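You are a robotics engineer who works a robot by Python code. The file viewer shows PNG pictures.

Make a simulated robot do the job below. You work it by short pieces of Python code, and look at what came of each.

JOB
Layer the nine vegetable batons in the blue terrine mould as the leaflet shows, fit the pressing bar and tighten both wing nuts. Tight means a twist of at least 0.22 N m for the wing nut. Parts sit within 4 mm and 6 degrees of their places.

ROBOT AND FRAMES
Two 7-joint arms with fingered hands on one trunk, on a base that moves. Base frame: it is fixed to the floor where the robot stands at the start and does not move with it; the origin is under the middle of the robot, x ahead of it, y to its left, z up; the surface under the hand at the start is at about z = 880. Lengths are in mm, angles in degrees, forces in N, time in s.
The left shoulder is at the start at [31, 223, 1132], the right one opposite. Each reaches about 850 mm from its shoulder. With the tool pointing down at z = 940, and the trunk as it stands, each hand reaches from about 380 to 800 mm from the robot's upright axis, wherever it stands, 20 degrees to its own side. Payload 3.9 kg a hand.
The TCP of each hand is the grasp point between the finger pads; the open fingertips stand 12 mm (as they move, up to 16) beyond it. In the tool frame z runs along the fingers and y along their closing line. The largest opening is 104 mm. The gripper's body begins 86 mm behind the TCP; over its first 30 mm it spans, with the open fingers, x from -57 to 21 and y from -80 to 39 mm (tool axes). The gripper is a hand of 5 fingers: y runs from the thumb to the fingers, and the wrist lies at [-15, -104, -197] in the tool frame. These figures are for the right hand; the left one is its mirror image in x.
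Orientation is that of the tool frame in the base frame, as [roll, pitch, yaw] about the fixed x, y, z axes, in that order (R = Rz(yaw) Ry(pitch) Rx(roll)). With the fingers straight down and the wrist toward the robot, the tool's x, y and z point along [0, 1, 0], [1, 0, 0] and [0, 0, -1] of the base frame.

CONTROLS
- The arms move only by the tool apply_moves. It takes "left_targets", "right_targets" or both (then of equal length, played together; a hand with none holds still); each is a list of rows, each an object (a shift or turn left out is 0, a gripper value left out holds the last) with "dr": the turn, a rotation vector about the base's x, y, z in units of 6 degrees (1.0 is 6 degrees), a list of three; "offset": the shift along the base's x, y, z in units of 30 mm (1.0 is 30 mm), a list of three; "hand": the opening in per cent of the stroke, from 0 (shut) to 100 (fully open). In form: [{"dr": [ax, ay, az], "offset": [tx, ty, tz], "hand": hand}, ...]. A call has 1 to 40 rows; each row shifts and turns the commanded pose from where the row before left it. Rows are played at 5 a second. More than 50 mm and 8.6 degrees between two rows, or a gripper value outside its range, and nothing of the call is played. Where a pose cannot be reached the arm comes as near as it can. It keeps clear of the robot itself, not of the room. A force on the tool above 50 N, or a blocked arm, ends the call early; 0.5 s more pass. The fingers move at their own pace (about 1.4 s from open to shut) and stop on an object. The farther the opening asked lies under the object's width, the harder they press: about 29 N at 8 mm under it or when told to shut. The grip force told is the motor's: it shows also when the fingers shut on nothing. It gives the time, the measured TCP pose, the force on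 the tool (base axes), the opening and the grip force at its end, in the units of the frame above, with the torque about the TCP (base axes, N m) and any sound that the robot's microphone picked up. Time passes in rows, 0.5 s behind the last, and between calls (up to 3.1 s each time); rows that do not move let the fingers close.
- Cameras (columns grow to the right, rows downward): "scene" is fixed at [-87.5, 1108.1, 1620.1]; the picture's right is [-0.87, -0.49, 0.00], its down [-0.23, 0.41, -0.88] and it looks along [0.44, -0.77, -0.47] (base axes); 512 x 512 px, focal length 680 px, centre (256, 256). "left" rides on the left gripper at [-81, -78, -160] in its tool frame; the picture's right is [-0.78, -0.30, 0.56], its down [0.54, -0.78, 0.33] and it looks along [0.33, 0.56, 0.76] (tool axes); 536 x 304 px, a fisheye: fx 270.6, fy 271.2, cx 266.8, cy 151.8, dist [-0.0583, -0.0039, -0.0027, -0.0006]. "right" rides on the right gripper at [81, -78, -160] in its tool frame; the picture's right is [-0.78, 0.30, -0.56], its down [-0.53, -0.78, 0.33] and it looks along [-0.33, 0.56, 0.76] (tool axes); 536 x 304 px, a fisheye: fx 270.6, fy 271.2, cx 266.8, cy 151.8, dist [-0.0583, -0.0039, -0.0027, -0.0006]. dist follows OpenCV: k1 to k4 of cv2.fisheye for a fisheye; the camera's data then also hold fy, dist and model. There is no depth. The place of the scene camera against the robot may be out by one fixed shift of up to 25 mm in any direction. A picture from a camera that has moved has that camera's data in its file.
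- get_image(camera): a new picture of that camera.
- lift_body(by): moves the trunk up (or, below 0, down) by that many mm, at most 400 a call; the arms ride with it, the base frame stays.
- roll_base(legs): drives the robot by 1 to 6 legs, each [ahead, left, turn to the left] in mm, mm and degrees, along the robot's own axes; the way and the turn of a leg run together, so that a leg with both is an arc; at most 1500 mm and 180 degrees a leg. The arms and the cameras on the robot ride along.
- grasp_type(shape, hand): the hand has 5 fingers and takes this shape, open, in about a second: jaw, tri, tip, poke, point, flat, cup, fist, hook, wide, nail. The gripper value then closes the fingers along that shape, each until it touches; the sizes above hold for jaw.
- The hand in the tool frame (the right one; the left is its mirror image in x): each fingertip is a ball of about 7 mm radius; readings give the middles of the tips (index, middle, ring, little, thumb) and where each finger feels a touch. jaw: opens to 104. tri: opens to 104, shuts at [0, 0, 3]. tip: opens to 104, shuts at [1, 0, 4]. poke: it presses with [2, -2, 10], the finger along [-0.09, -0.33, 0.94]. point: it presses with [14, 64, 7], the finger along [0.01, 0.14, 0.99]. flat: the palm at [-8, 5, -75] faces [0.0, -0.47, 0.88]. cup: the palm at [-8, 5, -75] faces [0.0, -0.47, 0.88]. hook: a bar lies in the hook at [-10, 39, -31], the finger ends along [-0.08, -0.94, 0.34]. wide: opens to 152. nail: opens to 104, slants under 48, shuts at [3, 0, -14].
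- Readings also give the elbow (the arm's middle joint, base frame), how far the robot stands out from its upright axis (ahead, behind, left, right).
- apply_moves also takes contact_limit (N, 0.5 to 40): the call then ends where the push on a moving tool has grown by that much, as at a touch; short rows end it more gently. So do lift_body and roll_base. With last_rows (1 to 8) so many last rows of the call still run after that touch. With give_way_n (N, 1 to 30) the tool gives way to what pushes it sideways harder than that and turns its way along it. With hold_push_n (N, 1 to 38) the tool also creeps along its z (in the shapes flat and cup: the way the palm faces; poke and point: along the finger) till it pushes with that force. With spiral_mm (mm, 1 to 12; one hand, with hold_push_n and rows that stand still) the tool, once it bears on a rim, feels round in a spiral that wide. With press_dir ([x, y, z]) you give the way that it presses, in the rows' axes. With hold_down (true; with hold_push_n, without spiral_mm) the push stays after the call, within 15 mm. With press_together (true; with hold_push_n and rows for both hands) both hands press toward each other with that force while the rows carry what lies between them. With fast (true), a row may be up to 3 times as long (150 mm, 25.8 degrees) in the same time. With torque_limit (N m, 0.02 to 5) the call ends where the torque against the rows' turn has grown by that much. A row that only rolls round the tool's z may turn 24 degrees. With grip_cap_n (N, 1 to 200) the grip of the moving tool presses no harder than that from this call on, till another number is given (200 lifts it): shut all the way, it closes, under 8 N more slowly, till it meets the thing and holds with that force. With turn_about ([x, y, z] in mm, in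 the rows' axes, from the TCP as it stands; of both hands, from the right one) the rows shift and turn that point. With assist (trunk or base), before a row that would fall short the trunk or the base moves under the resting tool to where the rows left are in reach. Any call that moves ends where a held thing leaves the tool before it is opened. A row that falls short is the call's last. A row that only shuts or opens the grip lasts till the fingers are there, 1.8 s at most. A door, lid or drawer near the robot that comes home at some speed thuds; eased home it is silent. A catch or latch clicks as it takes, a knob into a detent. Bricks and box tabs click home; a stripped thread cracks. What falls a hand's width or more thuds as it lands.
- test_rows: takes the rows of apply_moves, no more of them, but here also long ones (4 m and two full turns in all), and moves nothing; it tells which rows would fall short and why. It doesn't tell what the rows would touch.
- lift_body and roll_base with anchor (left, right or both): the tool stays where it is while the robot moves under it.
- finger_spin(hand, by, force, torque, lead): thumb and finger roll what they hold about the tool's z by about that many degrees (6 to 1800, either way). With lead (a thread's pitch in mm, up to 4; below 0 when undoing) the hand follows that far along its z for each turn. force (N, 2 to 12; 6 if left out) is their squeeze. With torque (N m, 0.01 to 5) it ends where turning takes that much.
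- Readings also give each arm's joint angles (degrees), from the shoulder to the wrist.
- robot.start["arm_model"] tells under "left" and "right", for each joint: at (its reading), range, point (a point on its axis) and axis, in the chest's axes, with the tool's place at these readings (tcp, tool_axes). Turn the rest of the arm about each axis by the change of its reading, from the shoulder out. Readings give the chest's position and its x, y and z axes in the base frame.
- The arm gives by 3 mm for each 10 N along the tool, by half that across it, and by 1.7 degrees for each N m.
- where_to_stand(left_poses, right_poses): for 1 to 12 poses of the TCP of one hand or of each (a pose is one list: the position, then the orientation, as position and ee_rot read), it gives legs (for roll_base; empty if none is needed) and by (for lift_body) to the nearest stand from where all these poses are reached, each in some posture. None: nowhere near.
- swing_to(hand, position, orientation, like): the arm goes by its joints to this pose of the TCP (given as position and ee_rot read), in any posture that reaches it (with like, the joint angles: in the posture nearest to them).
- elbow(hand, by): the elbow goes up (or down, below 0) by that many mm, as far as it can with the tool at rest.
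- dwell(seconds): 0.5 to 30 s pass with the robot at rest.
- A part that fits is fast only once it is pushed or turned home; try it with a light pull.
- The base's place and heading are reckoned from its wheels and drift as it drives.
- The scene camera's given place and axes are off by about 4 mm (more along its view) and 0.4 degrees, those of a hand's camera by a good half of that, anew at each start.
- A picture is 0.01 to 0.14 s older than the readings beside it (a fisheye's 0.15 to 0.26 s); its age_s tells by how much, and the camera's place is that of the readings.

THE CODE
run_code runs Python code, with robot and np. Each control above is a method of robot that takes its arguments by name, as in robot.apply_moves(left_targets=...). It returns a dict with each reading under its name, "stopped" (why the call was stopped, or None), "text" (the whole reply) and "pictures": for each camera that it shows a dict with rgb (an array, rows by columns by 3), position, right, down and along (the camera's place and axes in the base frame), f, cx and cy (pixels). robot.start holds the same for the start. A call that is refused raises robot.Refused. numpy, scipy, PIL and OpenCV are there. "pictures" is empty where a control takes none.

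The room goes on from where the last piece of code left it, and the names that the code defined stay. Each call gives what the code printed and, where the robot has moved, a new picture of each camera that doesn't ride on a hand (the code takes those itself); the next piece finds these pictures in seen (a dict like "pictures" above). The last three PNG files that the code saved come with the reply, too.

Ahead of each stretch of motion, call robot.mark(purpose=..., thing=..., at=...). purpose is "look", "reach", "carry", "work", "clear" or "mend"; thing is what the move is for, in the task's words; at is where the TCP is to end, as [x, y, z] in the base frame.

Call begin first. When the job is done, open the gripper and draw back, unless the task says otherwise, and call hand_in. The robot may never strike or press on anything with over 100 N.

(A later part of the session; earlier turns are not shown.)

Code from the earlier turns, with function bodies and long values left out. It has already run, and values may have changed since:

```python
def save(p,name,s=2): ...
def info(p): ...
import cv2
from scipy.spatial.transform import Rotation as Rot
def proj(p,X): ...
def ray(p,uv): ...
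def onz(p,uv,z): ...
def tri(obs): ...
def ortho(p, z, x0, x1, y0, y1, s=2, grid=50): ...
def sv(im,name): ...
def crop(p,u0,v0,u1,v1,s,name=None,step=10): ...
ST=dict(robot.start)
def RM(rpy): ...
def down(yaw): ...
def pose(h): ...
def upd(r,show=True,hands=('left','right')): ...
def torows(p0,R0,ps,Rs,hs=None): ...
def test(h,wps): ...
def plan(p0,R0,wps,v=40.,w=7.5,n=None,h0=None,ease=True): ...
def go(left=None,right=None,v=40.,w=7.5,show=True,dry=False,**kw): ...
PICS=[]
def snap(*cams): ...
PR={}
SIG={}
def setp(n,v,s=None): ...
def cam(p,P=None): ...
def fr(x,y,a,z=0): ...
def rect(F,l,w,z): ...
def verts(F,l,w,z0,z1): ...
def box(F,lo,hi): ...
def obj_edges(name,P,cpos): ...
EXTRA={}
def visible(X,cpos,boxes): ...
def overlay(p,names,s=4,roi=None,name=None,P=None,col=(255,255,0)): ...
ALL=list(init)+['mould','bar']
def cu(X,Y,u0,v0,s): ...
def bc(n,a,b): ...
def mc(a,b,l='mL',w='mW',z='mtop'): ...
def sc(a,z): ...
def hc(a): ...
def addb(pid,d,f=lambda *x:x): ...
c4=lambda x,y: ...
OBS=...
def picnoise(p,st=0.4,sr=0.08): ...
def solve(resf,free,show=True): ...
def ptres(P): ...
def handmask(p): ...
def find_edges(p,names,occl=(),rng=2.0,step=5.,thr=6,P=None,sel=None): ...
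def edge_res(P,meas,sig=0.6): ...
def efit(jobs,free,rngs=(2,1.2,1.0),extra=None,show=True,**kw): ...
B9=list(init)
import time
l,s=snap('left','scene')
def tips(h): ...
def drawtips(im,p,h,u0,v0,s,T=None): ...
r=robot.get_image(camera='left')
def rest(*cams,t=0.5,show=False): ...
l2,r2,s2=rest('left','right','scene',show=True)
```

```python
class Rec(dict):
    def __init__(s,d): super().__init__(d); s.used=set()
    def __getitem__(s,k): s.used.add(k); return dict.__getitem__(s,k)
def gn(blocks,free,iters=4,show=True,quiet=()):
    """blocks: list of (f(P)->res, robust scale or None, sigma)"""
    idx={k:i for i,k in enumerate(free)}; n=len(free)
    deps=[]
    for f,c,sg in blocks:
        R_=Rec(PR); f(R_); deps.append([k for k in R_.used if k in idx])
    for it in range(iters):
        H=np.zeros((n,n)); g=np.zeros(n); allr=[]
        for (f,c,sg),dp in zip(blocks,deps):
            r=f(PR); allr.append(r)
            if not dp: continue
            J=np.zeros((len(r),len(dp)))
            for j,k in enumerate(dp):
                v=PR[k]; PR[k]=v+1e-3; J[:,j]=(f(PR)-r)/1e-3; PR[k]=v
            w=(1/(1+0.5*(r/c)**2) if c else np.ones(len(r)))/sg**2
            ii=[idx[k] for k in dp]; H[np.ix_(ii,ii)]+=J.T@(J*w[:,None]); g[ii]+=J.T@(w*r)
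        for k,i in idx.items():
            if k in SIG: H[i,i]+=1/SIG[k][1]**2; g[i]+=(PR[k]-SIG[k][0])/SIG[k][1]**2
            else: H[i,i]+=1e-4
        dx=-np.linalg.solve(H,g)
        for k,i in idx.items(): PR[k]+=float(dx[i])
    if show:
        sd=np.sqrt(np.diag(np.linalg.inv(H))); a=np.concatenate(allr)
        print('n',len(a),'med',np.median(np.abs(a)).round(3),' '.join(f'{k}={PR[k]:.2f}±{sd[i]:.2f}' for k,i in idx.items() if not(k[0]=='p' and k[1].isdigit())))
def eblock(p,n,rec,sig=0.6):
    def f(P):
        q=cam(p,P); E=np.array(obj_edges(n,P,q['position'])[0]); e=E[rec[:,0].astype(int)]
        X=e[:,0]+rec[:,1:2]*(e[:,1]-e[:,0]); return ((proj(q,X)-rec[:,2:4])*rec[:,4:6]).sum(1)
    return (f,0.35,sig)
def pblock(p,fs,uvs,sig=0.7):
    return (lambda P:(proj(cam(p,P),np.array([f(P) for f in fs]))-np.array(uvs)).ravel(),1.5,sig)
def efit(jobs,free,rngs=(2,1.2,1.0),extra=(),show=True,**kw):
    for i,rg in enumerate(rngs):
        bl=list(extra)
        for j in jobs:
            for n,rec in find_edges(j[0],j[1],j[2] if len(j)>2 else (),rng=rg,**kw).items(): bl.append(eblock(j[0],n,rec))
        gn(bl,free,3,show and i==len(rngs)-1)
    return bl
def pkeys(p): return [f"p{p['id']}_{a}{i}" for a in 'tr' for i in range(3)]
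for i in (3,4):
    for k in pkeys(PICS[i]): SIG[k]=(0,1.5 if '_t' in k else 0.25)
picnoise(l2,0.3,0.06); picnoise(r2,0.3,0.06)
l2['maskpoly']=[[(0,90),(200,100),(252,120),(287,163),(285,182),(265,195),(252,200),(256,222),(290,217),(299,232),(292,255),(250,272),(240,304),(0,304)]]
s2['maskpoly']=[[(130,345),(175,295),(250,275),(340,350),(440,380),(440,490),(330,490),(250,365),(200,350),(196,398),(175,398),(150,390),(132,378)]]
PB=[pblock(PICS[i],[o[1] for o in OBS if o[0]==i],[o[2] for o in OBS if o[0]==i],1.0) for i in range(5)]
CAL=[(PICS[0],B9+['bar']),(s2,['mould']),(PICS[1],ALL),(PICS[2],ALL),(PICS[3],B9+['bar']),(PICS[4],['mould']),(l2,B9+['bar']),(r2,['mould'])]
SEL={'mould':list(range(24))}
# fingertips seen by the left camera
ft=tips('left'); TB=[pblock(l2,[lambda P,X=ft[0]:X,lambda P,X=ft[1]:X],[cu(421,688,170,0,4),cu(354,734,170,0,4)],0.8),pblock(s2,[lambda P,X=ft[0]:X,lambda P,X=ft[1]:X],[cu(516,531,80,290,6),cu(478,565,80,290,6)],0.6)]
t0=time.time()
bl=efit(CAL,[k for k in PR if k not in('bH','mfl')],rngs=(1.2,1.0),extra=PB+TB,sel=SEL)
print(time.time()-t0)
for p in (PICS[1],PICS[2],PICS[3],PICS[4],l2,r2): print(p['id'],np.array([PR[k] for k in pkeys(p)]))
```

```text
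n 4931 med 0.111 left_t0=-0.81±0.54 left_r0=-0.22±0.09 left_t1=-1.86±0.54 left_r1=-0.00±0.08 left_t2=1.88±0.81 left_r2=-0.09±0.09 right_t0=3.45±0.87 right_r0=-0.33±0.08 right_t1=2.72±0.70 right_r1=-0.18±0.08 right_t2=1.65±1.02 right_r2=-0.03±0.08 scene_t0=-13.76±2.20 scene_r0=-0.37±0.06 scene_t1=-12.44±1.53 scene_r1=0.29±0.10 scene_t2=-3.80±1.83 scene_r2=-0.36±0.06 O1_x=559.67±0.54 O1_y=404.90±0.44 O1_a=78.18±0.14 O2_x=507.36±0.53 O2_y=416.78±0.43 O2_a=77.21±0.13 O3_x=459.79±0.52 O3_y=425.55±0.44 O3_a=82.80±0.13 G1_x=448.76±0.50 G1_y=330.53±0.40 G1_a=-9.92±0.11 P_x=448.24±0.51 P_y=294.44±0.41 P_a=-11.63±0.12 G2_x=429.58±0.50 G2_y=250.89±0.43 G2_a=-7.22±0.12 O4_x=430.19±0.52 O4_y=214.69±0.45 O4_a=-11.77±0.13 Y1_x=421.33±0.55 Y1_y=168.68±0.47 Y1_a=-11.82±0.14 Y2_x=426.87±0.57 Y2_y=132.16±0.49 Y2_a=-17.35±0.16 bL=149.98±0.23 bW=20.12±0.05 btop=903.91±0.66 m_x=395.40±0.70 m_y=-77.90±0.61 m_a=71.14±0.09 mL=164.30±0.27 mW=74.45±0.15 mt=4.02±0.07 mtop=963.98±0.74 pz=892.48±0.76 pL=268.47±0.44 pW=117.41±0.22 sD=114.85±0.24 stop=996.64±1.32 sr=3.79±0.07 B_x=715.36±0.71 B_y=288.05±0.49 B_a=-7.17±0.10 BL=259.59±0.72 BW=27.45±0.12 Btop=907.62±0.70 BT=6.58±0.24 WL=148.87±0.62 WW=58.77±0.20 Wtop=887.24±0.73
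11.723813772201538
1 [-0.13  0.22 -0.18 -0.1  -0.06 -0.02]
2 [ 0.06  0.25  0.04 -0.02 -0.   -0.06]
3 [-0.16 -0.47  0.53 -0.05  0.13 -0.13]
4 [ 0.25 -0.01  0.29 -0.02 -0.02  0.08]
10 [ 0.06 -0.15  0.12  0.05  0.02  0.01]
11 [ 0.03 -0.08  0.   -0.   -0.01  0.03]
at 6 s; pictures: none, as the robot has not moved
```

```python
def grip(h,val,cap=None,show=True,**kw):
    if cap: kw['grip_cap_n']=cap
    r=upd(robot.apply_moves(**{h+'_targets':[{'hand':val}]},**kw),show,hands=(h,))
    if show: print('  tips',r[h+'_fingertips'])
    return r
b='O3'
tgt=[PR[b+'_x'],PR[b+'_y'],901.5]
robot.mark(purpose='reach',thing='orange baton',at=tgt)
r=go(left=[(tgt,down(PR[b+'_a']))],v=20)
r=grip('left',0,8); print(r['text'])
l,s=rest('left','scene')
sv(drawtips(overlay(l,B9,5,(170,50,450,280)),l,'left',170,50,5),'a.png')
sv(drawtips(overlay(s,B9,7,(80,310,260,460)),s,'left',80,310,7),'b.png')
```

```text
t 6.5 stopped: None
  left [457.6, 425.8, 903.9] [179.2, 0.1, 82.5] F [-0.6, 0.2, 3.7] M [0.04, -0.14, 0.02] gap 31.5 grip 0.1
   left_touch [None, [8.1, 39.5, 0.4], None, None, None]
   left joints allow a turn about the tool's z of [180.0, -150.0]
t 7.7 stopped: None
  left [456.1, 427.0, 902.7] [179.7, 0.1, 82.5] F [0.2, 0.0, -0.4] M [0.03, -0.02, 0.0] gap 13.5 grip 8.1
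   left_mean force [-0.29, 0.14, 0.94]
   left_touch [[-9.4, 7.9, 4.1], [9.4, 8.7, 4.1], None, None, [0.3, -12.2, 3.3]]
   right_mean force [-0.19, -0.07, 0.13]
   left joints allow a turn about the tool's z of [180.0, -150.0]
  tips [[-9.3, 13.3, 5.3], [7.5, 14.0, 3.8], [24.5, -6.6, -57.2], [36.5, -7.7, -62.7], [-0.4, -18.4, 3.5]]
time: 7.7
left_position: [456.1, 427.0, 902.7]
left_ee_rot: [179.7, 0.1, 82.5]
left_force: [0.2, 0.0, -0.4]
left_mean force: [-0.29, 0.14, 0.94]
left_moment: [0.03, -0.02, 0.0]
left_finger_gap: 13.5
left_gripper_force: 8.1
left_shape: tri
left_fingertips: [[-9.3, 13.3, 5.3], [7.5, 14.0, 3.8], [24.5, -6.6, -57.2], [36.5, -7.7, -62.7], [-0.4, -18.4, 3.5]]
left_touch: [[-9.4, 7.9, 4.1], [9.4, 8.7, 4.1], -, -, [0.3, -12.2, 3.3]]
left_joint angles: [52.2, 86.2, -52.8, 109.0, 74.8, -50.5, 18.9]
left_elbow: [63.2, 547.8, 1119.9]
right_position: [430.5, -296.0, 1052.8]
right_ee_rot: [-179.9, -0.3, 134.8]
right_force: [0.2, 0.1, -0.1]
right_mean force: [-0.19, -0.07, 0.13]
right_moment: [0.01, -0.02, 0.03]
right_finger_gap: 103.9
right_gripper_force: 0.0
right_shape: jaw
right_fingertips: [[5.8, 58.0, 2.9], [-11.4, 58.4, 4.5], [-28.7, 59.2, 0.1], [-42.6, 57.0, -19.0], [0.2, -58.8, 2.3]]
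right_joint angles: [84.8, 74.2, -56.9, 111.1, 101.4, -76.8, -6.8]
right_elbow: [136.1, -533.5, 1128.2]
left joints allow a turn about the tool's z of: [180.0, -150.0]
trunk travel left (down, up): [-250.0, 141.0]
robot x, y, heading: [-0.7, 1.5, 0.1]
stands out: [512.0, 393.0, 613.0, 606.0]
chest position: [-9.0, 1.3, 1137.8]
chest axes: [[0.9975, 0.0, -0.0712], [0.0, 1.0, -0.0003], [0.0712, 0.0003, 0.9975]]
at 8 s; pictures: scene, a.png, b.png
```

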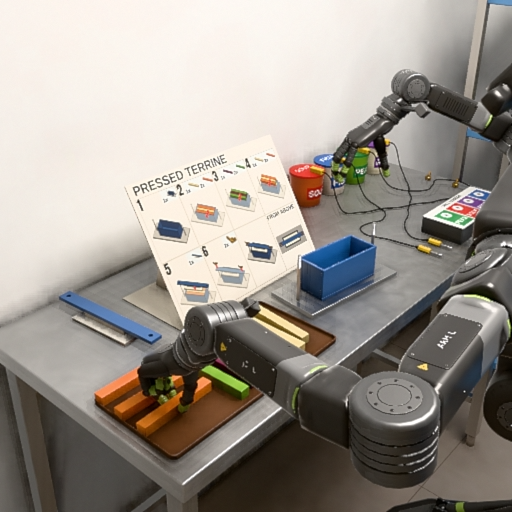

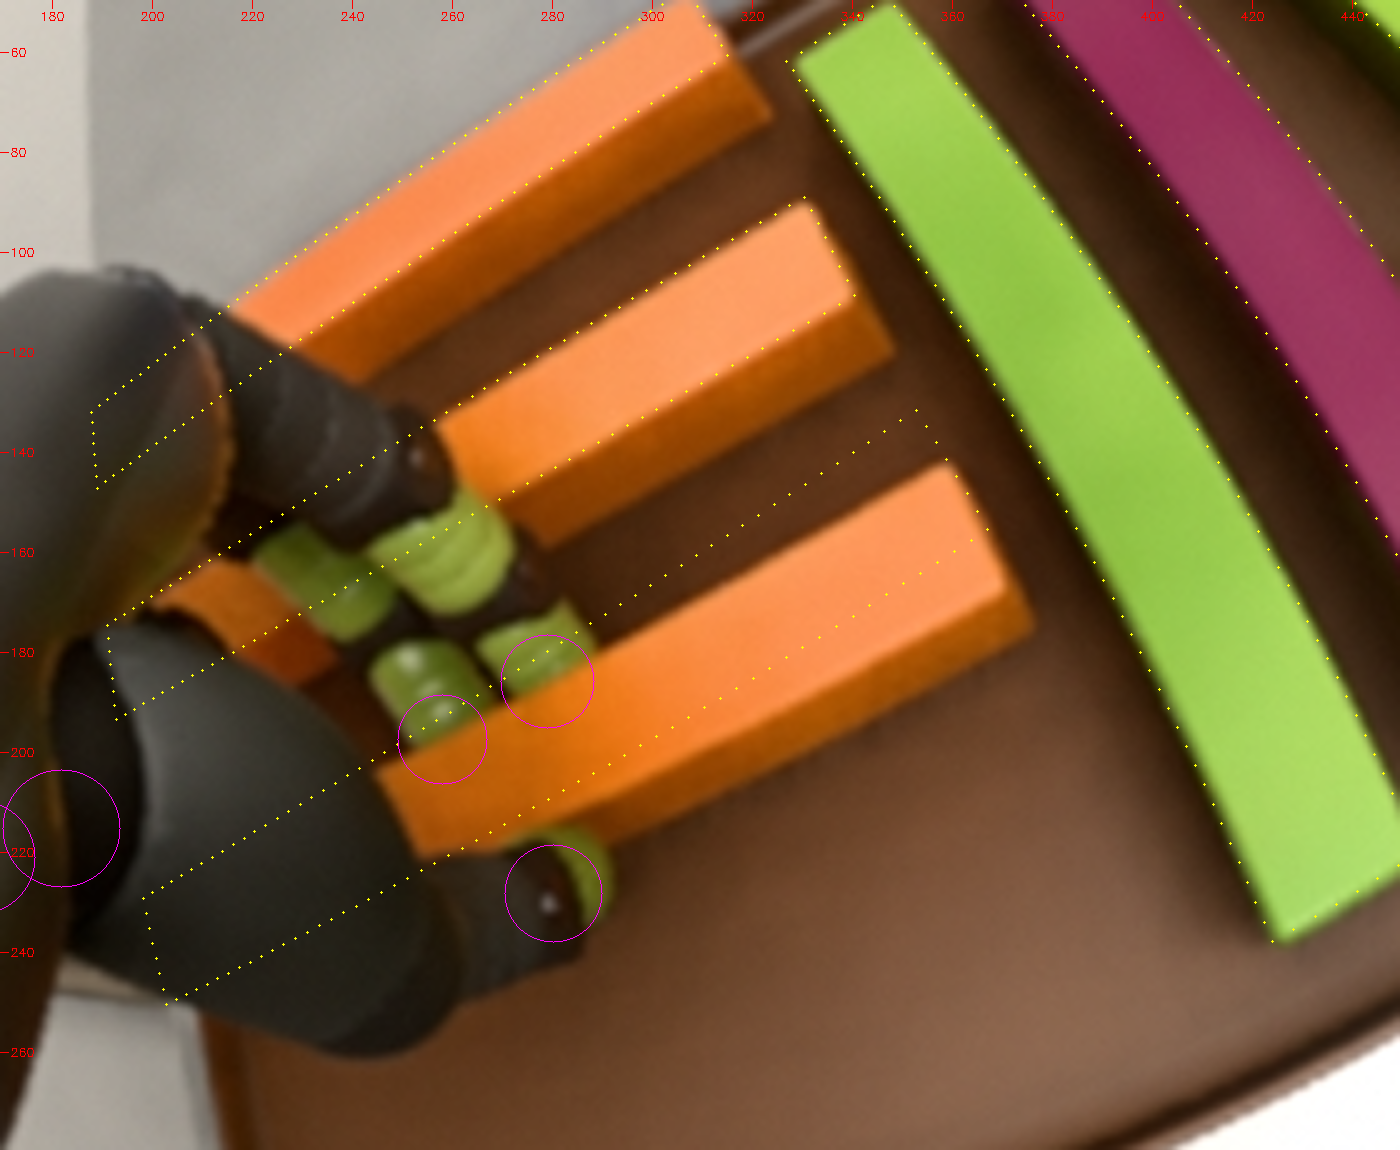

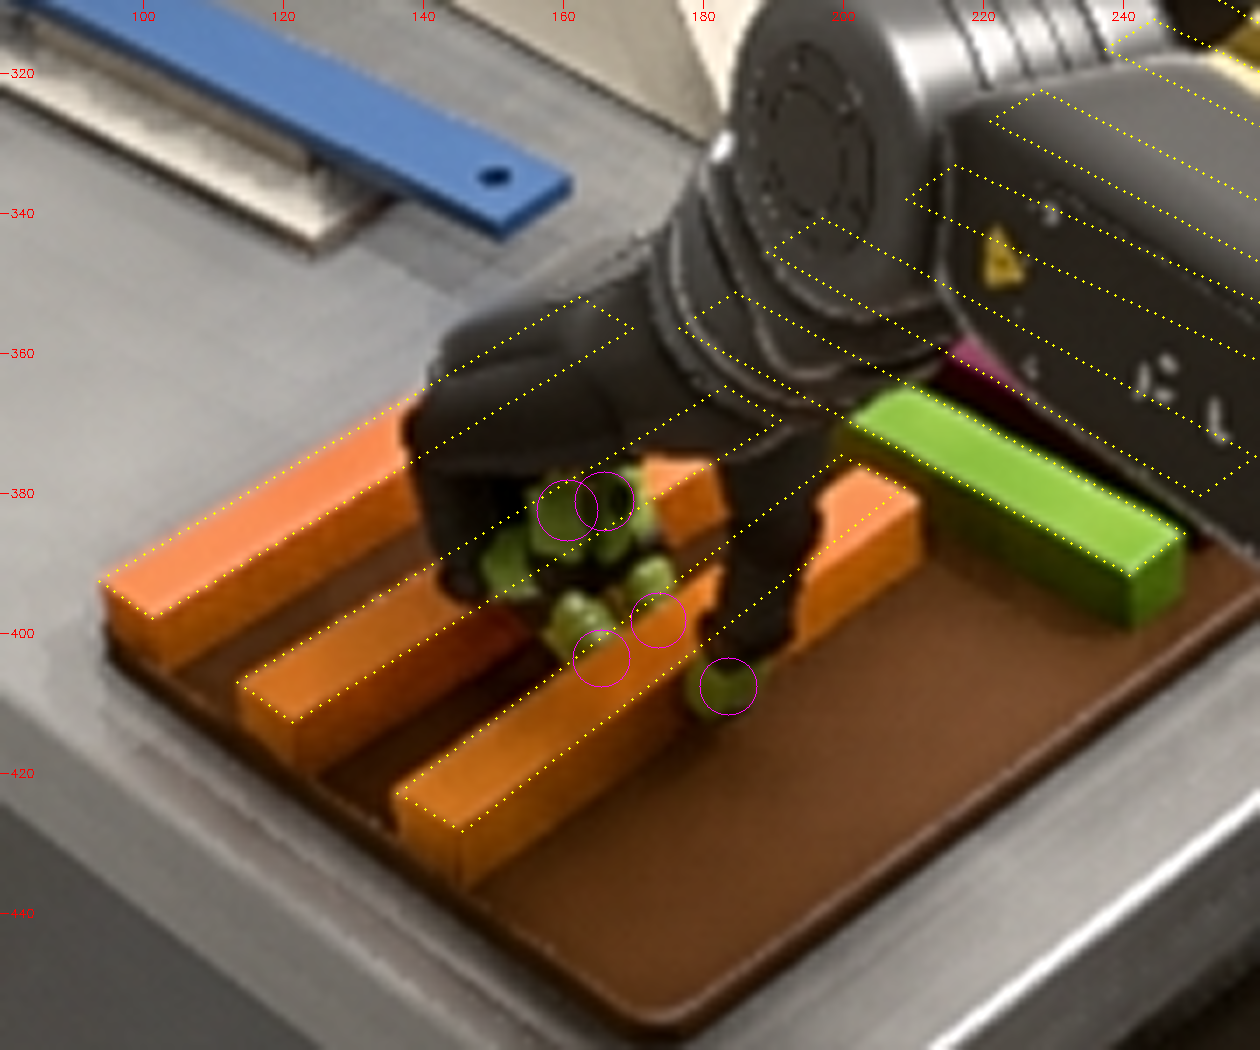

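```python
def mframe(): return fr(PR['m_x'],PR['m_y'],PR['m_a'])
def mpt(u,f,z):
    o,M=mframe(); return o+M@np.array([u,-f,0])+[0,0,z]
def tom(X):
    o,M=mframe(); d=(np.asarray(X)-o)@M; d[...,1]*=-1; return d
HT={}
def heldframe(P):
    p,Q=HT['tcp']; c=p+Q.apply([P['h_x'],P['h_y'],P['h_z']])
    return c,(Q*Rot.from_rotvec(np.radians([P['h_rx'],P['h_ry'],P['h_rz']]))).as_matrix()
def boxedges(F,l,w,h): return rect(F,l,w,-h/2)+rect(F,l,w,h/2)+verts(F,l,w,-h/2,h/2)
def held_e(P,cpos):
    F=heldframe(P); l,w=150.,20.1
    return boxedges(F,l,w,w),[box(F,[-l/2,-w/2,-w/2],[l/2,w/2,w/2])]
EXTRA['held']=held_e
HK=['h_x','h_y','h_z','h_rx','h_ry','h_rz']
def held_init(x=0,y=-2,z=8.5,rz=0):
    for k,v,s in zip(HK,(x,y,z,0,0,rz),(2,1,1,3,1.5,2)): setp(k,v,s)
held_init(-1.5,-2.1,8.8,2.0)
p0,Q0=pose('left')
hov=mpt(0,24,1002)
robot.mark(purpose='carry',thing='orange baton',at=list(mpt(0,24,977)))
r=go(left=[(p0+[0,0,30],Q0),([452,370,990],down(81)),([435,120,1040],down(75)),(mpt(15,24,1036),down(73)),(hov,down(73))],v=42)
print(r['left_fingertips'])
l,rr,s=rest('left','right','scene',show=True); HT['tcp']=pose('left')
sv(drawtips(overlay(l,['held','mould'],5,(170,50,450,304)),l,'left',170,50,5),'a.png')
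sv(drawtips(overlay(rr,['held','mould'],7,(50,0,230,150)),rr,'left',50,0,7),'b.png')
sv(drawtips(overlay(s,['held','mould'],7,(250,170,420,320)),s,'left',250,170,7),'c.png')
```

```text
t 11.8 stopped: stopped in row 16 (left hand): the held thing left the tool; the commanded pose is now the measured one
  left [425.3, -71.8, 1029.5] [-179.8, -0.1, 73.3] F [0.2, 0.3, 0.2] M [0.0, 0.01, 0.01] gap 0.0 grip 1.0
   left joints allow a turn about the tool's z of [180.0, -110.0]
   stopped in row 16 (left hand) the held thing left the tool; the commanded pose is now the measured one
[[-8.7, 4.3, 3.9], [9.4, 7.4, 4.0], [25.6, -7.2, -54.4], [36.4, -8.4, -61.1], [0.2, -6.4, 3.2]]
t 12.4 stopped: None
  left [426.8, -72.1, 1029.5] [-179.8, -0.2, 73.3] F [-0.6, 0.1, 0.0] M [-0.03, -0.01, -0.02] gap 0.0 grip 7.3
  right [431.2, -296.8, 1052.1] [-179.9, -0.3, 134.8] F [0.6, -0.3, 0.6] M [-0.02, -0.02, 0.0] gap 103.9 grip 0.1
   left_mean force [-0.13, -0.26, 0.49]
   right_mean force [-0.15, -0.25, 0.21]
at 12 s; pictures: scene, a.png, b.png, c.png
```

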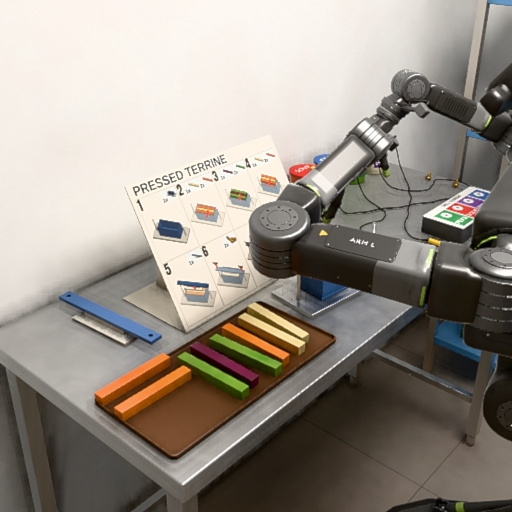

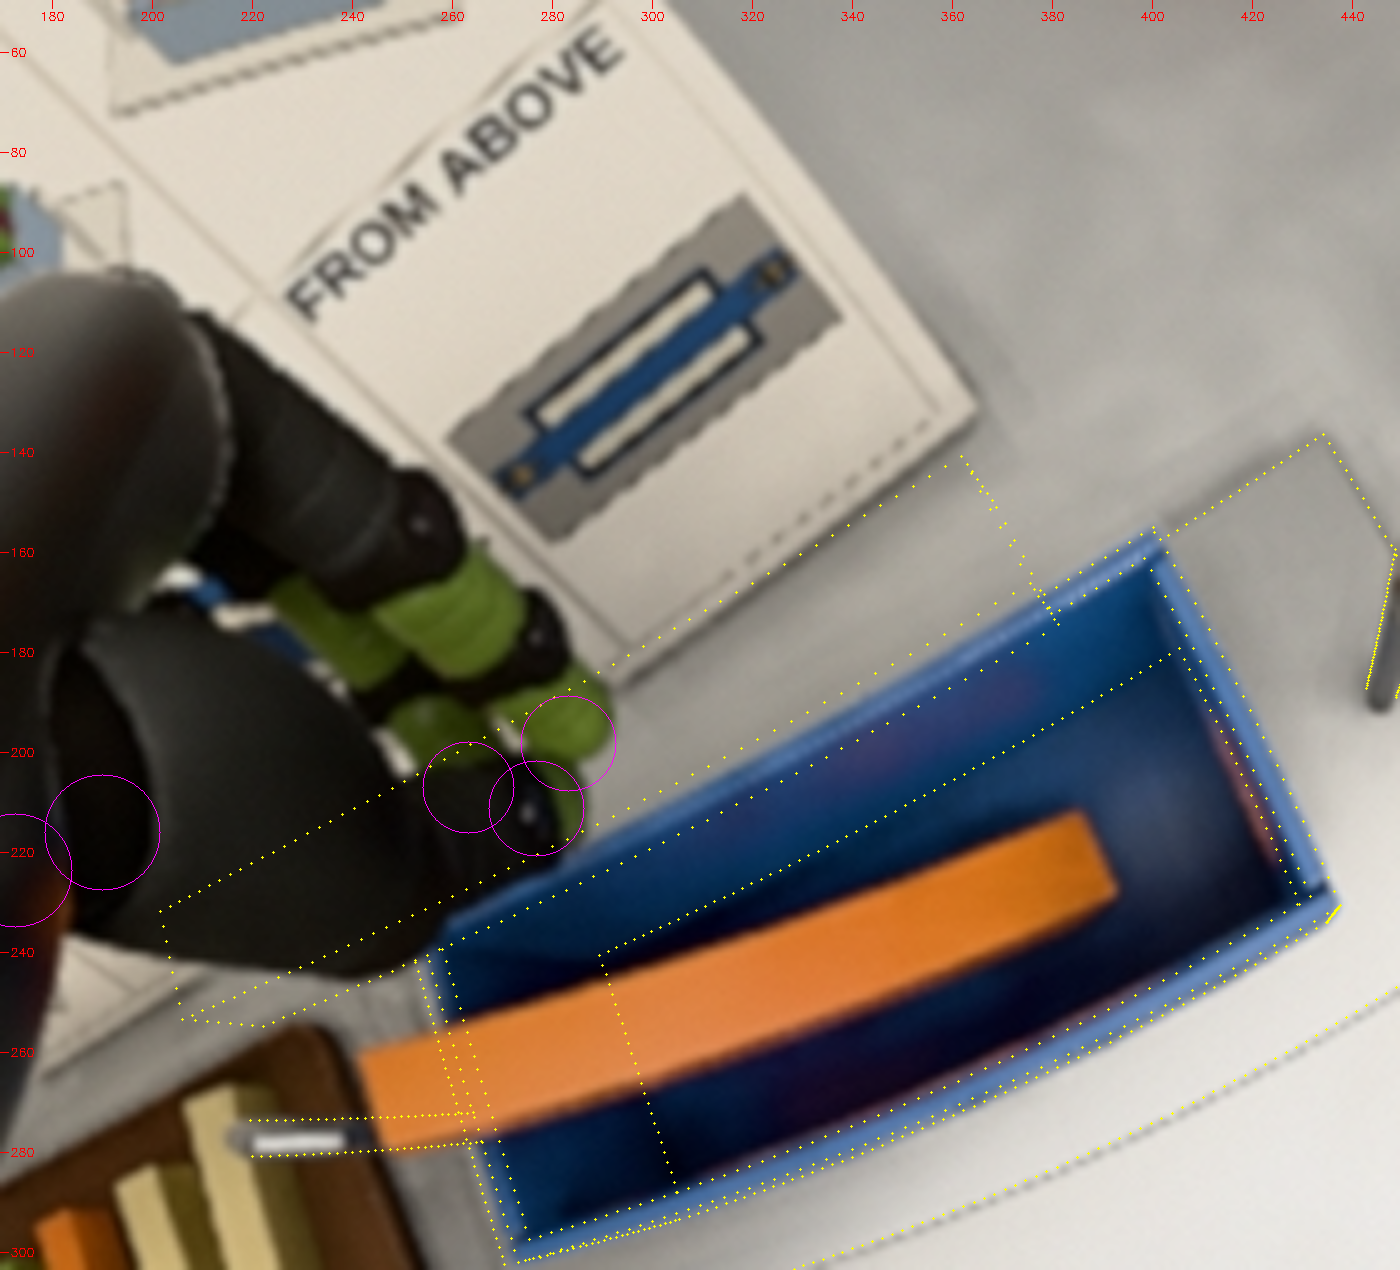

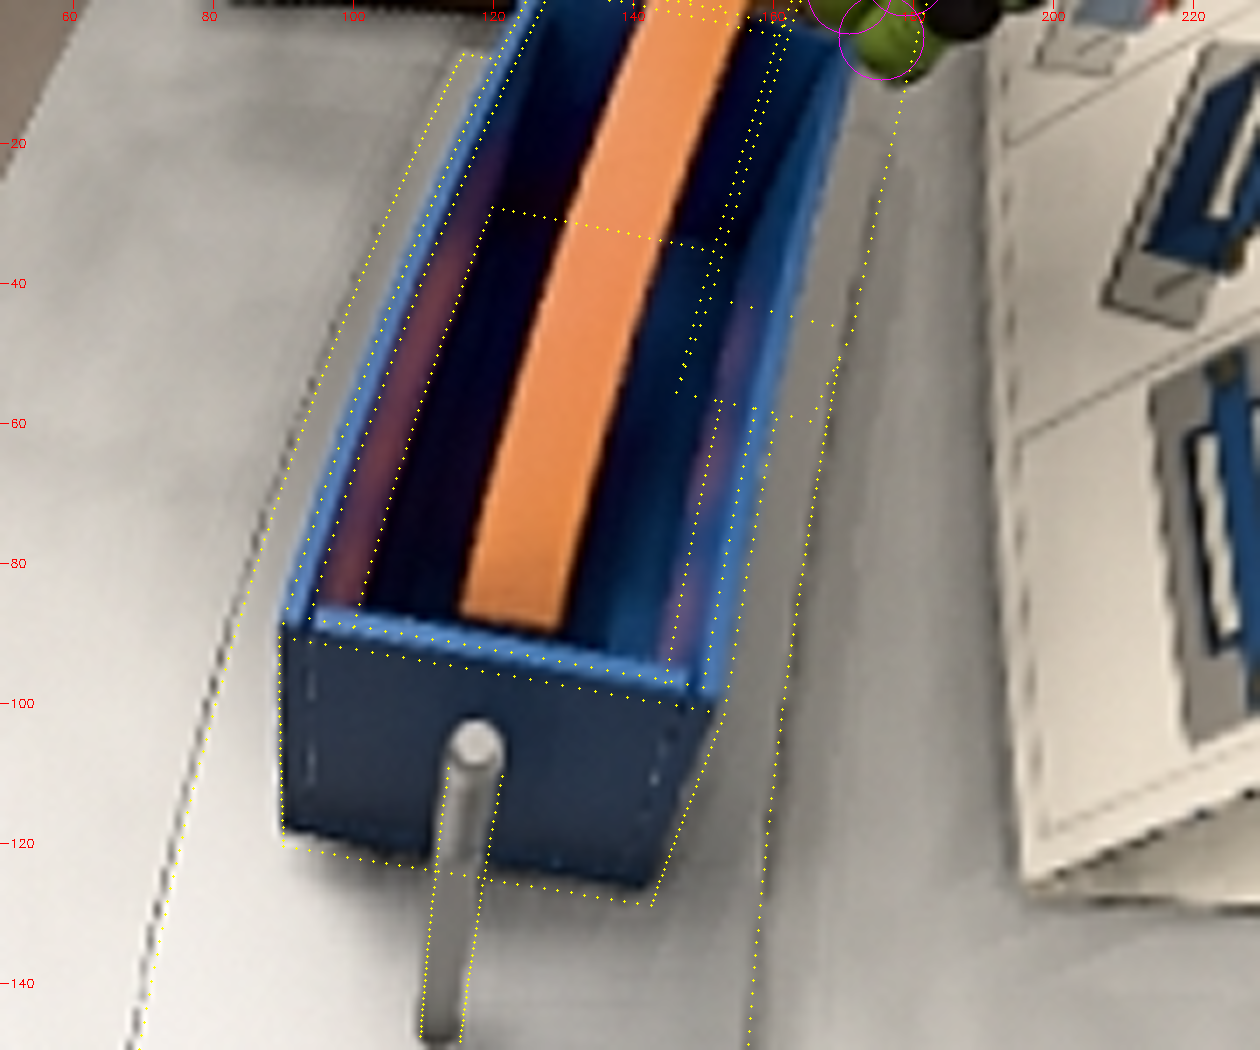

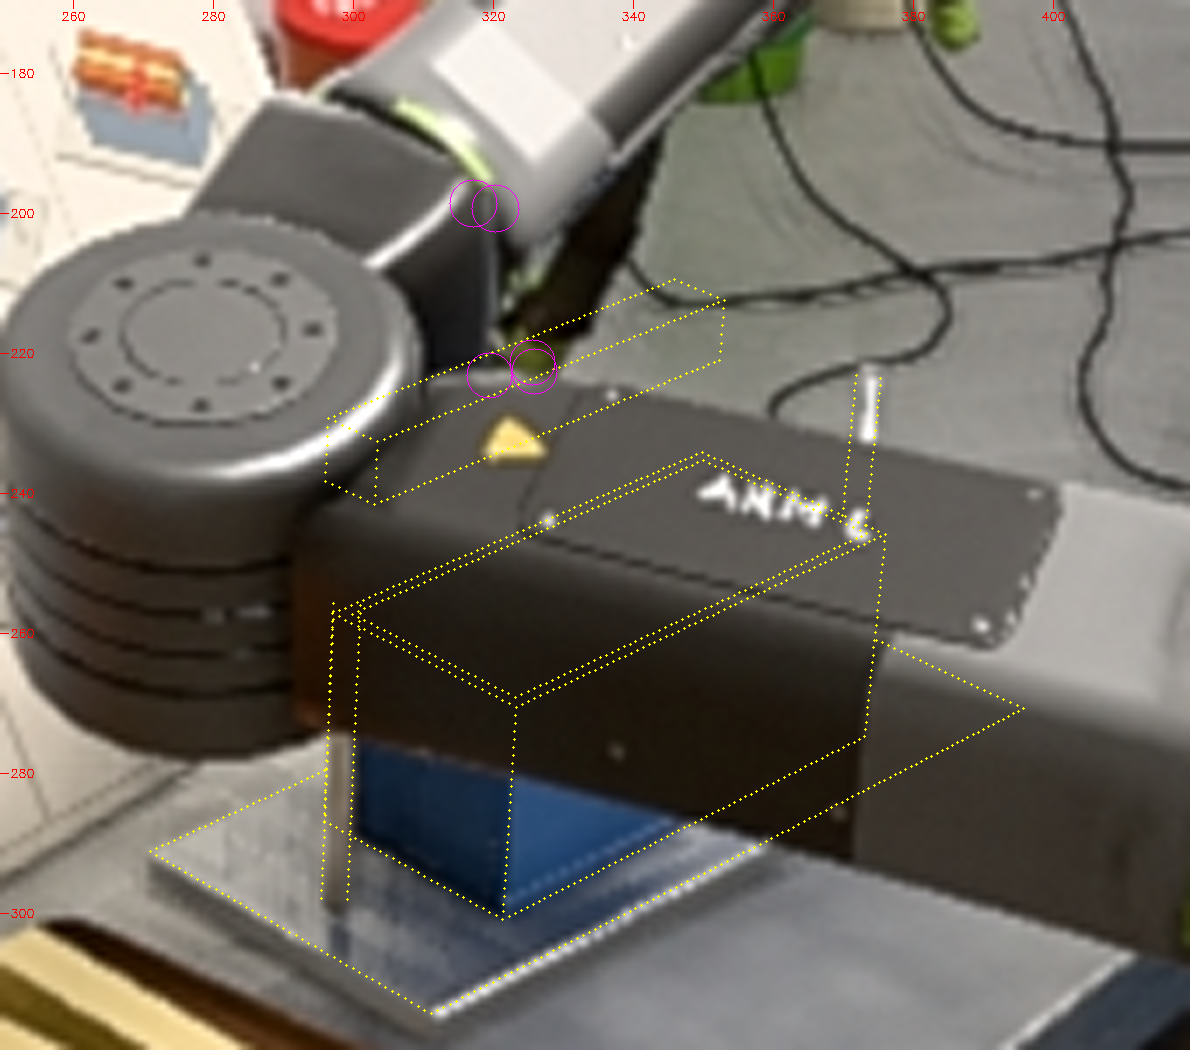

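```python
def freebaton(n):
    def e(P,cpos):
        o,M=fr(P['m_x'],P['m_y'],P['m_a'])
        c=o+M@np.array([P[n+'_u'],-P[n+'_f'],0])+[0,0,P[n+'_z']]
        Rm=M@Rot.from_euler('xyz',[P[n+'_ro'],P[n+'_pi'],P[n+'_ya']],degrees=True).as_matrix()
        l,w=150.,20.1
        return boxedges((c,Rm),l,w,w),[box((c,Rm),[-l/2,-w/2,-w/2],[l/2,w/2,w/2])]
    EXTRA[n]=e
def fb_init(n,u,f,z,ro=0,pi=0,ya=0,s=(10,10,10,3,5,5)):
    freebaton(n)
    for k,v,sg in zip(FK(n),(u,f,z,ro,pi,ya),s): setp(k,v,sg)
def FK(n): return [n+'_'+k for k in('u','f','z','ro','pi','ya')]
def fbc(n,ei): return lambda P:EXTRA[n](P,None)[0][ei][0]
fb_init('A',25,0,942,0,-28,0)
c5=lambda x,y:cu(x,y,170,50,5)
pb=[pblock(l,[fbc('A',4),fbc('A',5),fbc('A',6),fbc('A',7)],[c5(384,1160),c5(1120,890),c5(1080,809),c5(357,1053)])]
gn(pb,FK('A'))
picnoise(l,0.6,0.12);picnoise(rr,0.6,0.12)
l['maskpoly']=[[(0,90),(200,100),(262,140),(295,190),(290,222),(256,246),(190,242),(180,304),(0,304)]]
bl=efit([(l,['A','mould']),(rr,['A','mould'])],FK('A')+pkeys(l)+pkeys(rr),rngs=(2.5,1.5,1),sel={'mould':list(range(24)),'A':[4,5,6,7]})
for p in (l,rr): print(np.array([PR[k] for k in pkeys(p)]))
overlay(l,['A','mould'],5,(200,110,480,304),'a.png');overlay(rr,['A','mould'],6,(50,0,230,180),'b.png')
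print(r['text'])
```

```text
n 8 med 0.304 A_u=24.33±1.74 A_f=-1.24±0.81 A_z=946.85±2.58 A_ro=0.59±2.63 A_pi=-32.14±3.30 A_ya=0.83±0.73
n 726 med 0.182 A_u=25.51±0.46 A_f=0.19±0.41 A_z=944.29±0.70 A_ro=-1.62±2.20 A_pi=-30.13±0.99 A_ya=-0.13±0.19
[ 0.42 -0.1   1.14 -0.06  0.01 -0.04]
[ 0.33  1.07  0.05 -0.19  0.05 -0.02]
time: 11.8
left_position: [425.3, -71.8, 1029.5]
left_ee_rot: [-179.8, -0.1, 73.3]
left_force: [0.2, 0.3, 0.2]
left_moment: [0.0, 0.01, 0.01]
left_finger_gap: 0.0
left_gripper_force: 1.0
left_shape: tri
left_fingertips: [[-8.7, 4.3, 3.9], [9.4, 7.4, 4.0], [25.6, -7.2, -54.4], [36.4, -8.4, -61.1], [0.2, -6.4, 3.2]]
left_joint angles: [96.0, 10.8, -74.2, 108.6, 60.3, -97.3, 75.0]
left_elbow: [355.7, 265.1, 1148.7]
right_position: [430.8, -295.2, 1053.0]
right_ee_rot: [-179.9, -0.3, 134.8]
right_force: [-0.5, 0.3, -0.7]
right_moment: [-0.01, -0.01, -0.06]
right_finger_gap: 103.9
right_gripper_force: 0.0
right_shape: jaw
right_fingertips: [[5.8, 58.0, 2.9], [-11.4, 58.4, 4.5], [-28.7, 59.2, 0.1], [-42.6, 57.0, -19.0], [0.2, -58.8, 2.3]]
right_joint angles: [85.1, 74.0, -56.7, 111.2, 101.4, -77.1, -6.5]
right_elbow: [139.3, -533.5, 1124.1]
left joints allow a turn about the tool's z of: [180.0, -110.0]
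trunk travel left (down, up): [-252.0, 140.0]
robot x, y, heading: [-0.7, 1.5, 0.1]
stands out: [512.0, 393.0, 328.0, 607.0]
chest position: [-8.5, -1.6, 1135.6]
chest axes: [[0.9973, 0.0001, -0.0733], [0.0, 1.0, 0.0009], [0.0733, -0.0009, 0.9973]]
stopped in row 16 (left hand): the held thing left the tool; the commanded pose is now the measured one
at 12 s; pictures: a.png, b.png
```

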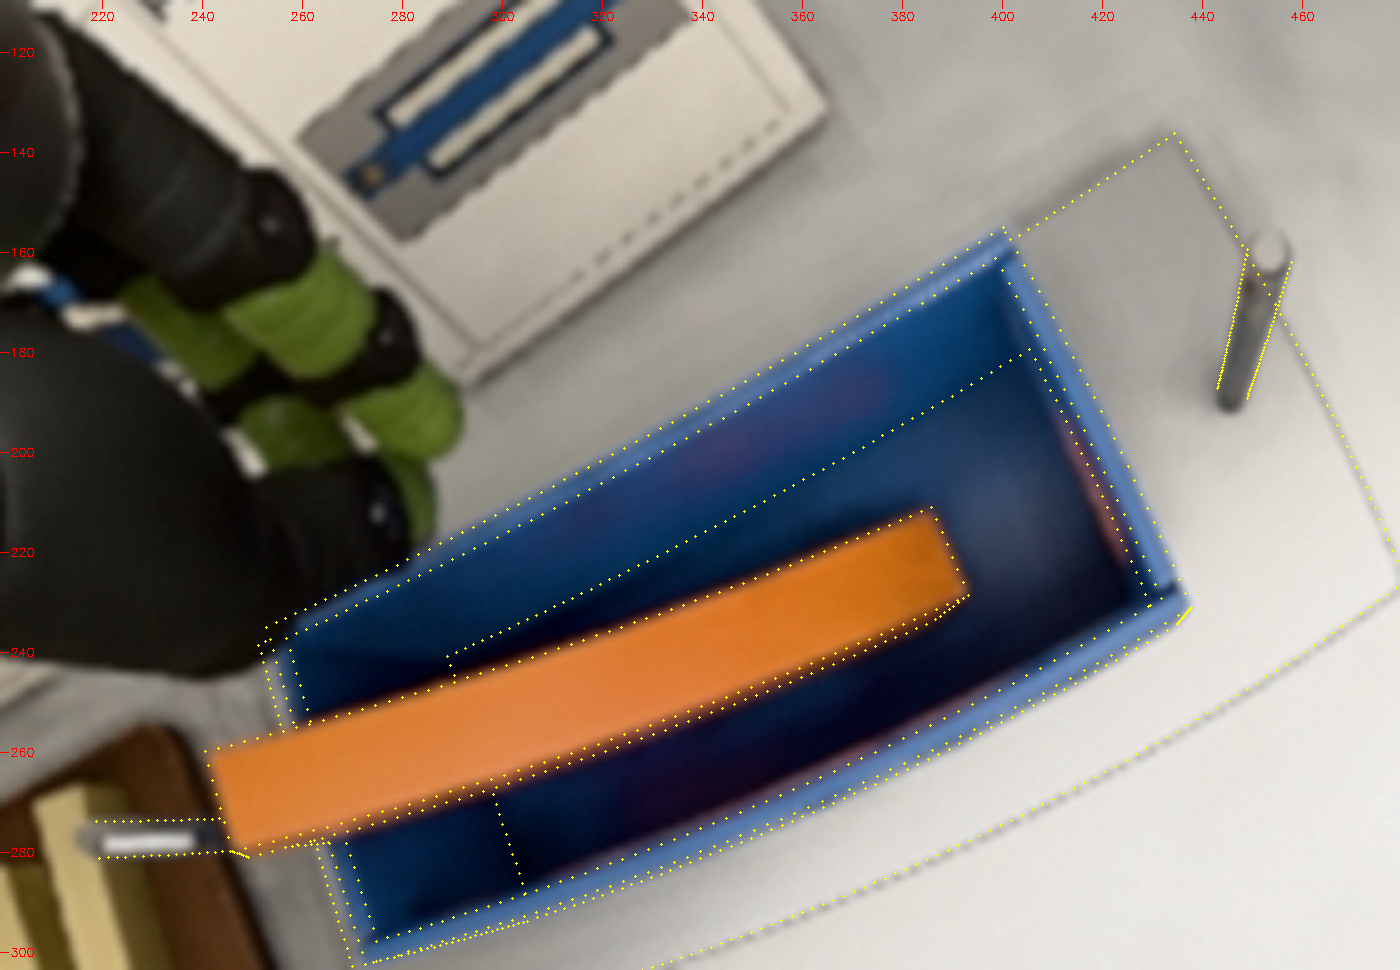

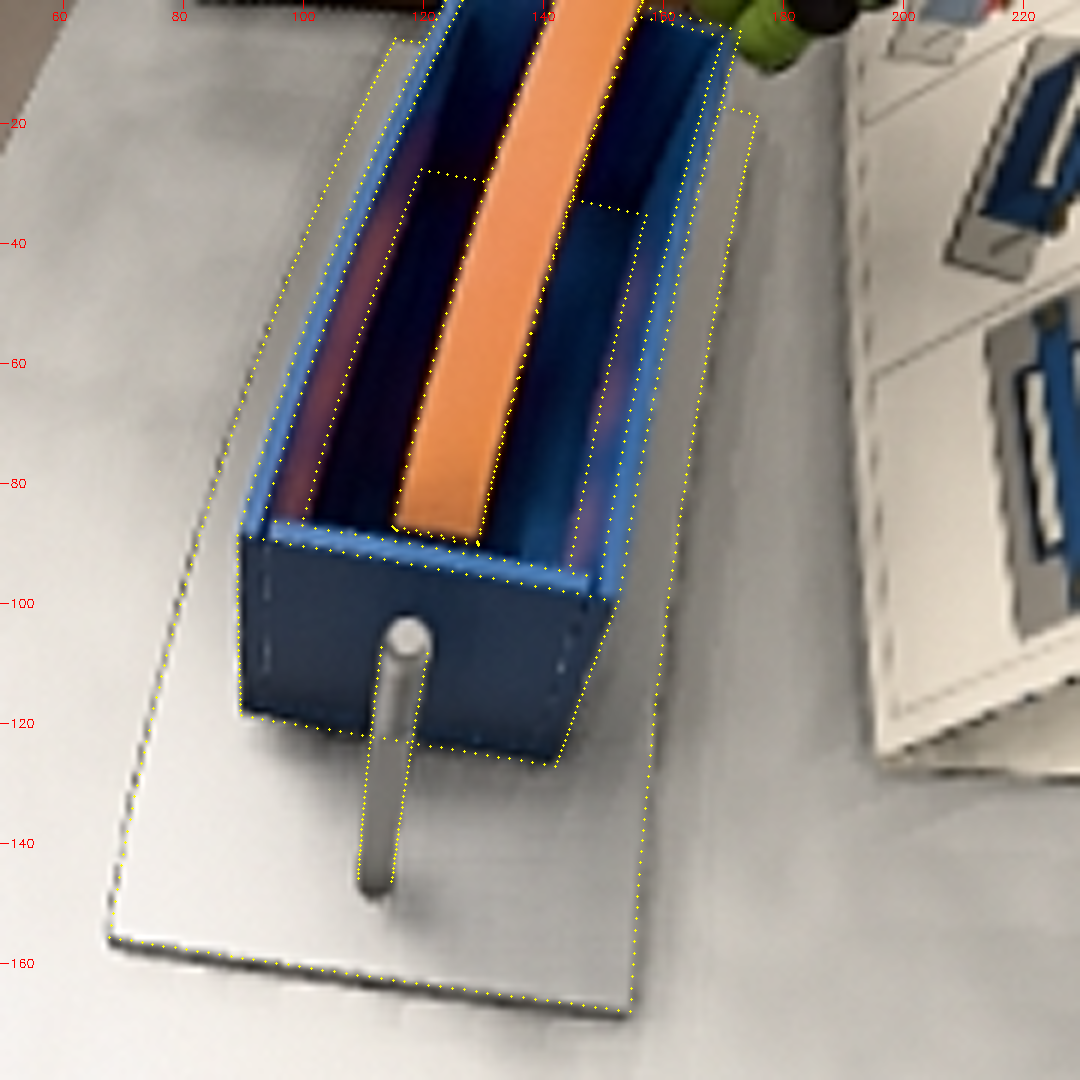

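```python
def axes():
    o,M=mframe(); return M[:,0],-M[:,1]
U,Fv=axes(); Z=np.array([0,0,1.])
def tiltR(deg,yaw=None): return Rot.from_rotvec(Fv*np.radians(deg))*down(PR['m_a'] if yaw is None else yaw)
Qt=tiltR(30); tx,ty,tz=Qt.as_matrix().T
cA=mpt(PR['A_u'],PR['A_f'],PR['A_z'])
g=cA+56*tx-5*tz-1*Fv
print(tom(g))
robot.mark(purpose='mend',thing='orange baton that slipped into the mould',at=list(g))
go(left=[(g-32*tz,Qt,27)],dry=True)
r=go(left=[(g-28*tz,Qt,27)])
print(r['left_fingertips'])
l,rr=rest('left','right')
print(tom(tips('left')))
sv(drawtips(overlay(l,['A','mould'],4,(170,50,536,304)),l,'left',170,50,4),'a.png')
```

```text
[ 71.5   -0.81 976.62]
5 every row is in reach
left fingertips at the last pose, as now bent (base frame): [[412.0, -30.0, 997.0], [418.0, -17.0, 1006.0], [402.0, -29.0, 1067.0], [403.0, -22.0, 1078.0], [407.0, -22.0, 1003.0]]
t 14.7 stopped: None
  left [411.8, -22.3, 1000.3] [179.9, -29.9, 71.0] F [0.8, -0.5, -0.1] M [0.02, 0.02, -0.02] gap 27.9 grip 0.0
   left joints allow a turn about the tool's z of [170.0, -60.0]
[[-8.8, 20.6, 4.5], [8.6, 21.7, 4.2], [24.6, -6.8, -55.5], [35.5, -8.1, -62.0], [0.0, -21.4, 3.5]]
[[  51.86   17.93  992.54]
 [  66.79   19.06 1001.48]
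 [  51.     -9.58 1061.17]
 [  57.21  -10.88 1072.23]
 [  59.13  -24.06  997.73]]
at 15 s; pictures: scene, a.png
```

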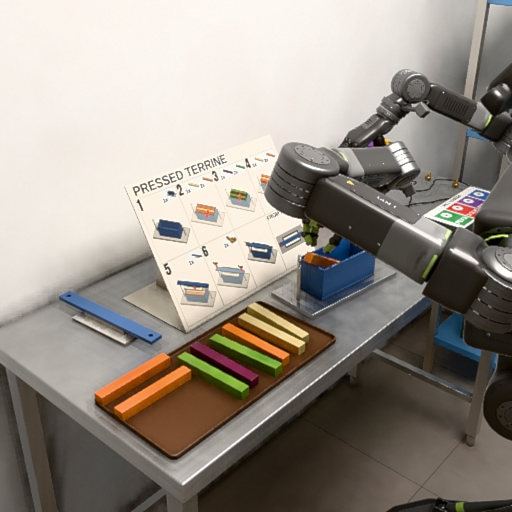

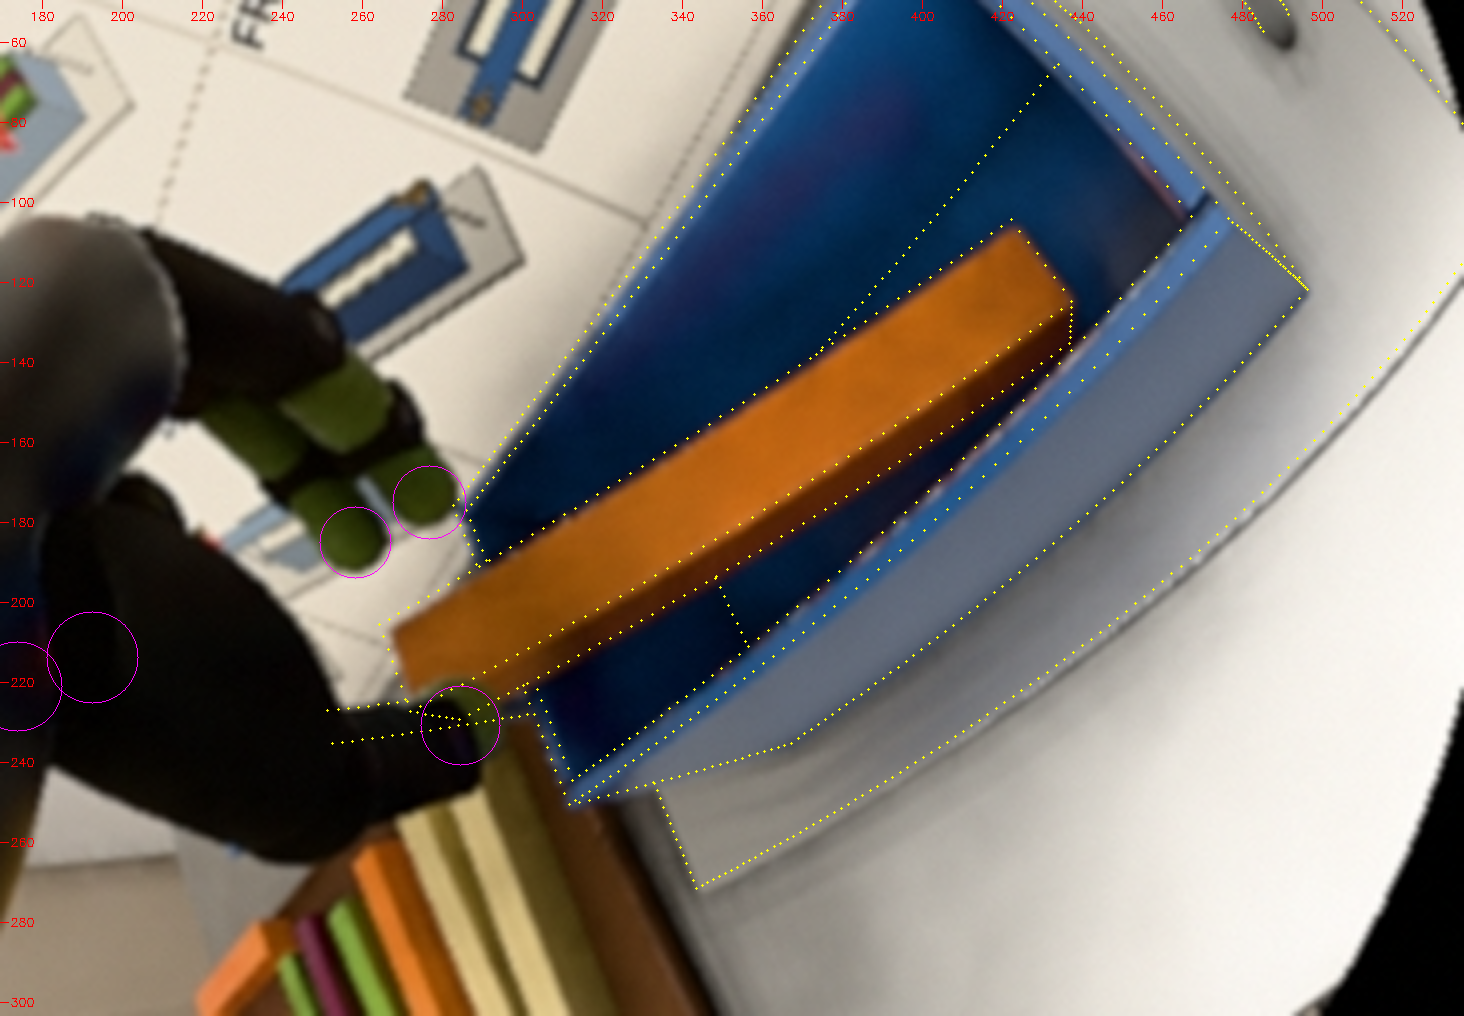

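```python
LMASK=[[(0,90),(200,100),(256,120),(280,150),(290,175),(280,186),(262,196),(250,200),(256,222),(290,217),(299,232),(292,252),(250,270),(180,250),(180,304),(0,304)]]
l['maskpoly']=LMASK; picnoise(l,0.8,0.15)
bl=efit([(l,['mould'],['A'])],pkeys(l),rngs=(2.5,1.5,1),sel={'mould':list(range(24))},show=False)
print(np.array([PR[k] for k in pkeys(l)]))
bl=efit([(l,['A'],['mould']),(PICS[-5],['A'],['mould']),(PICS[-4],['A'],['mould'])],FK('A'),rngs=(2.5,1.5,1),sel={'A':[4,5,6,7]})
cA=mpt(PR['A_u'],PR['A_f'],PR['A_z'])
g=cA+56*tx-4*tz-1*Fv; print(tom(g))
r=go(left=[(g,Qt)],v=12,contact_limit=4)
print(tom(tips('left')))
```

```text
[-0.05 -0.12  0.77  0.23 -0.12 -0.06]
n 172 med 0.182 A_u=25.22±0.19 A_f=-0.45±0.18 A_z=945.04±0.29 A_ro=1.82±0.82 A_pi=-30.13±0.41 A_ya=-0.09±0.15
[ 71.72  -1.45 976.5 ]
t 16.7 stopped: None
  left [417.5, -9.4, 975.4] [-179.9, -29.9, 71.4] F [0.3, -0.1, -1.0] M [0.02, 0.02, 0.02] gap 27.9 grip 0.0
   left joints allow a turn about the tool's z of [170.0, -70.0]
[[  66.69   19.39  967.08]
 [  81.63   20.42  976.01]
 [  65.59   -7.9  1035.79]
 [  71.79   -9.22 1046.86]
 [  73.6   -22.64  972.4 ]]
at 17 s; pictures: scene
```

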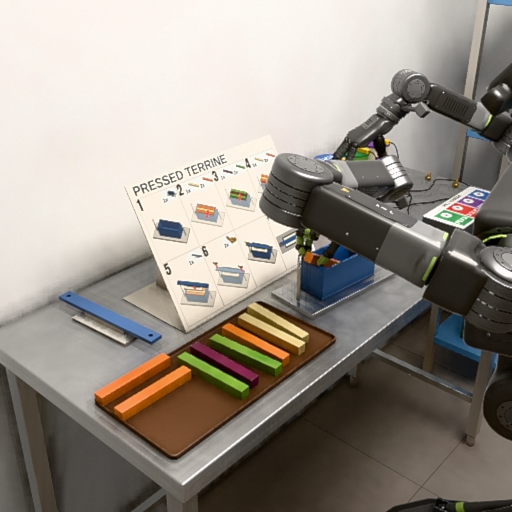

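```python
r=grip('left',0,15)
l,rr=rest('left','right',show=True); print(ST['left_fingertips'])
sv(drawtips(overlay(l,['A','mould'],5,(200,50,480,280)),l,'left',200,50,5),'a.png')
```

```text
t 18.1 stopped: None
  left [417.4, -9.8, 975.6] [-179.9, -29.9, 71.4] F [0.8, 0.5, 0.2] M [-0.03, 0.02, 0.01] gap 14.7 grip 15.2
   left_mean force [0.11, -0.03, 0.12]
   left_touch [[-8.8, 10.2, 3.5], [9.2, 10.2, 4.2], None, None, [-0.4, -9.9, 2.6]]
   right_mean force [0.08, -0.22, 0.1]
   left joints allow a turn about the tool's z of [170.0, -70.0]
  tips [[-9.1, 14.5, 3.8], [9.2, 14.8, 3.8], [24.4, -6.7, -59.8], [36.8, -7.3, -66.1], [0.5, -15.9, 2.8]]
t 18.6 stopped: None
  left [417.5, -9.8, 975.7] [180.0, -29.9, 71.5] F [-0.1, 0.1, -0.6] M [-0.04, -0.01, 0.02] gap 14.9 grip 15.1
  right [431.3, -296.9, 1052.3] [180.0, -0.3, 134.8] F [-1.1, 0.3, 0.0] M [0.0, 0.0, 0.02] gap 103.9 grip 0.0
   left_mean force [0.15, 0.2, -0.35]
   left_touch [[-8.8, 9.9, 4.5], [8.8, 10.2, 4.4], None, None, [-0.8, -9.6, 3.9]]
   right_mean force [0.23, 0.06, 0.36]
[[-9.1, 14.5, 3.8], [9.2, 14.8, 3.8], [24.9, -5.7, -64.3], [35.7, -6.4, -68.9], [0.5, -15.9, 2.8]]
at 19 s; pictures: scene, a.png
```

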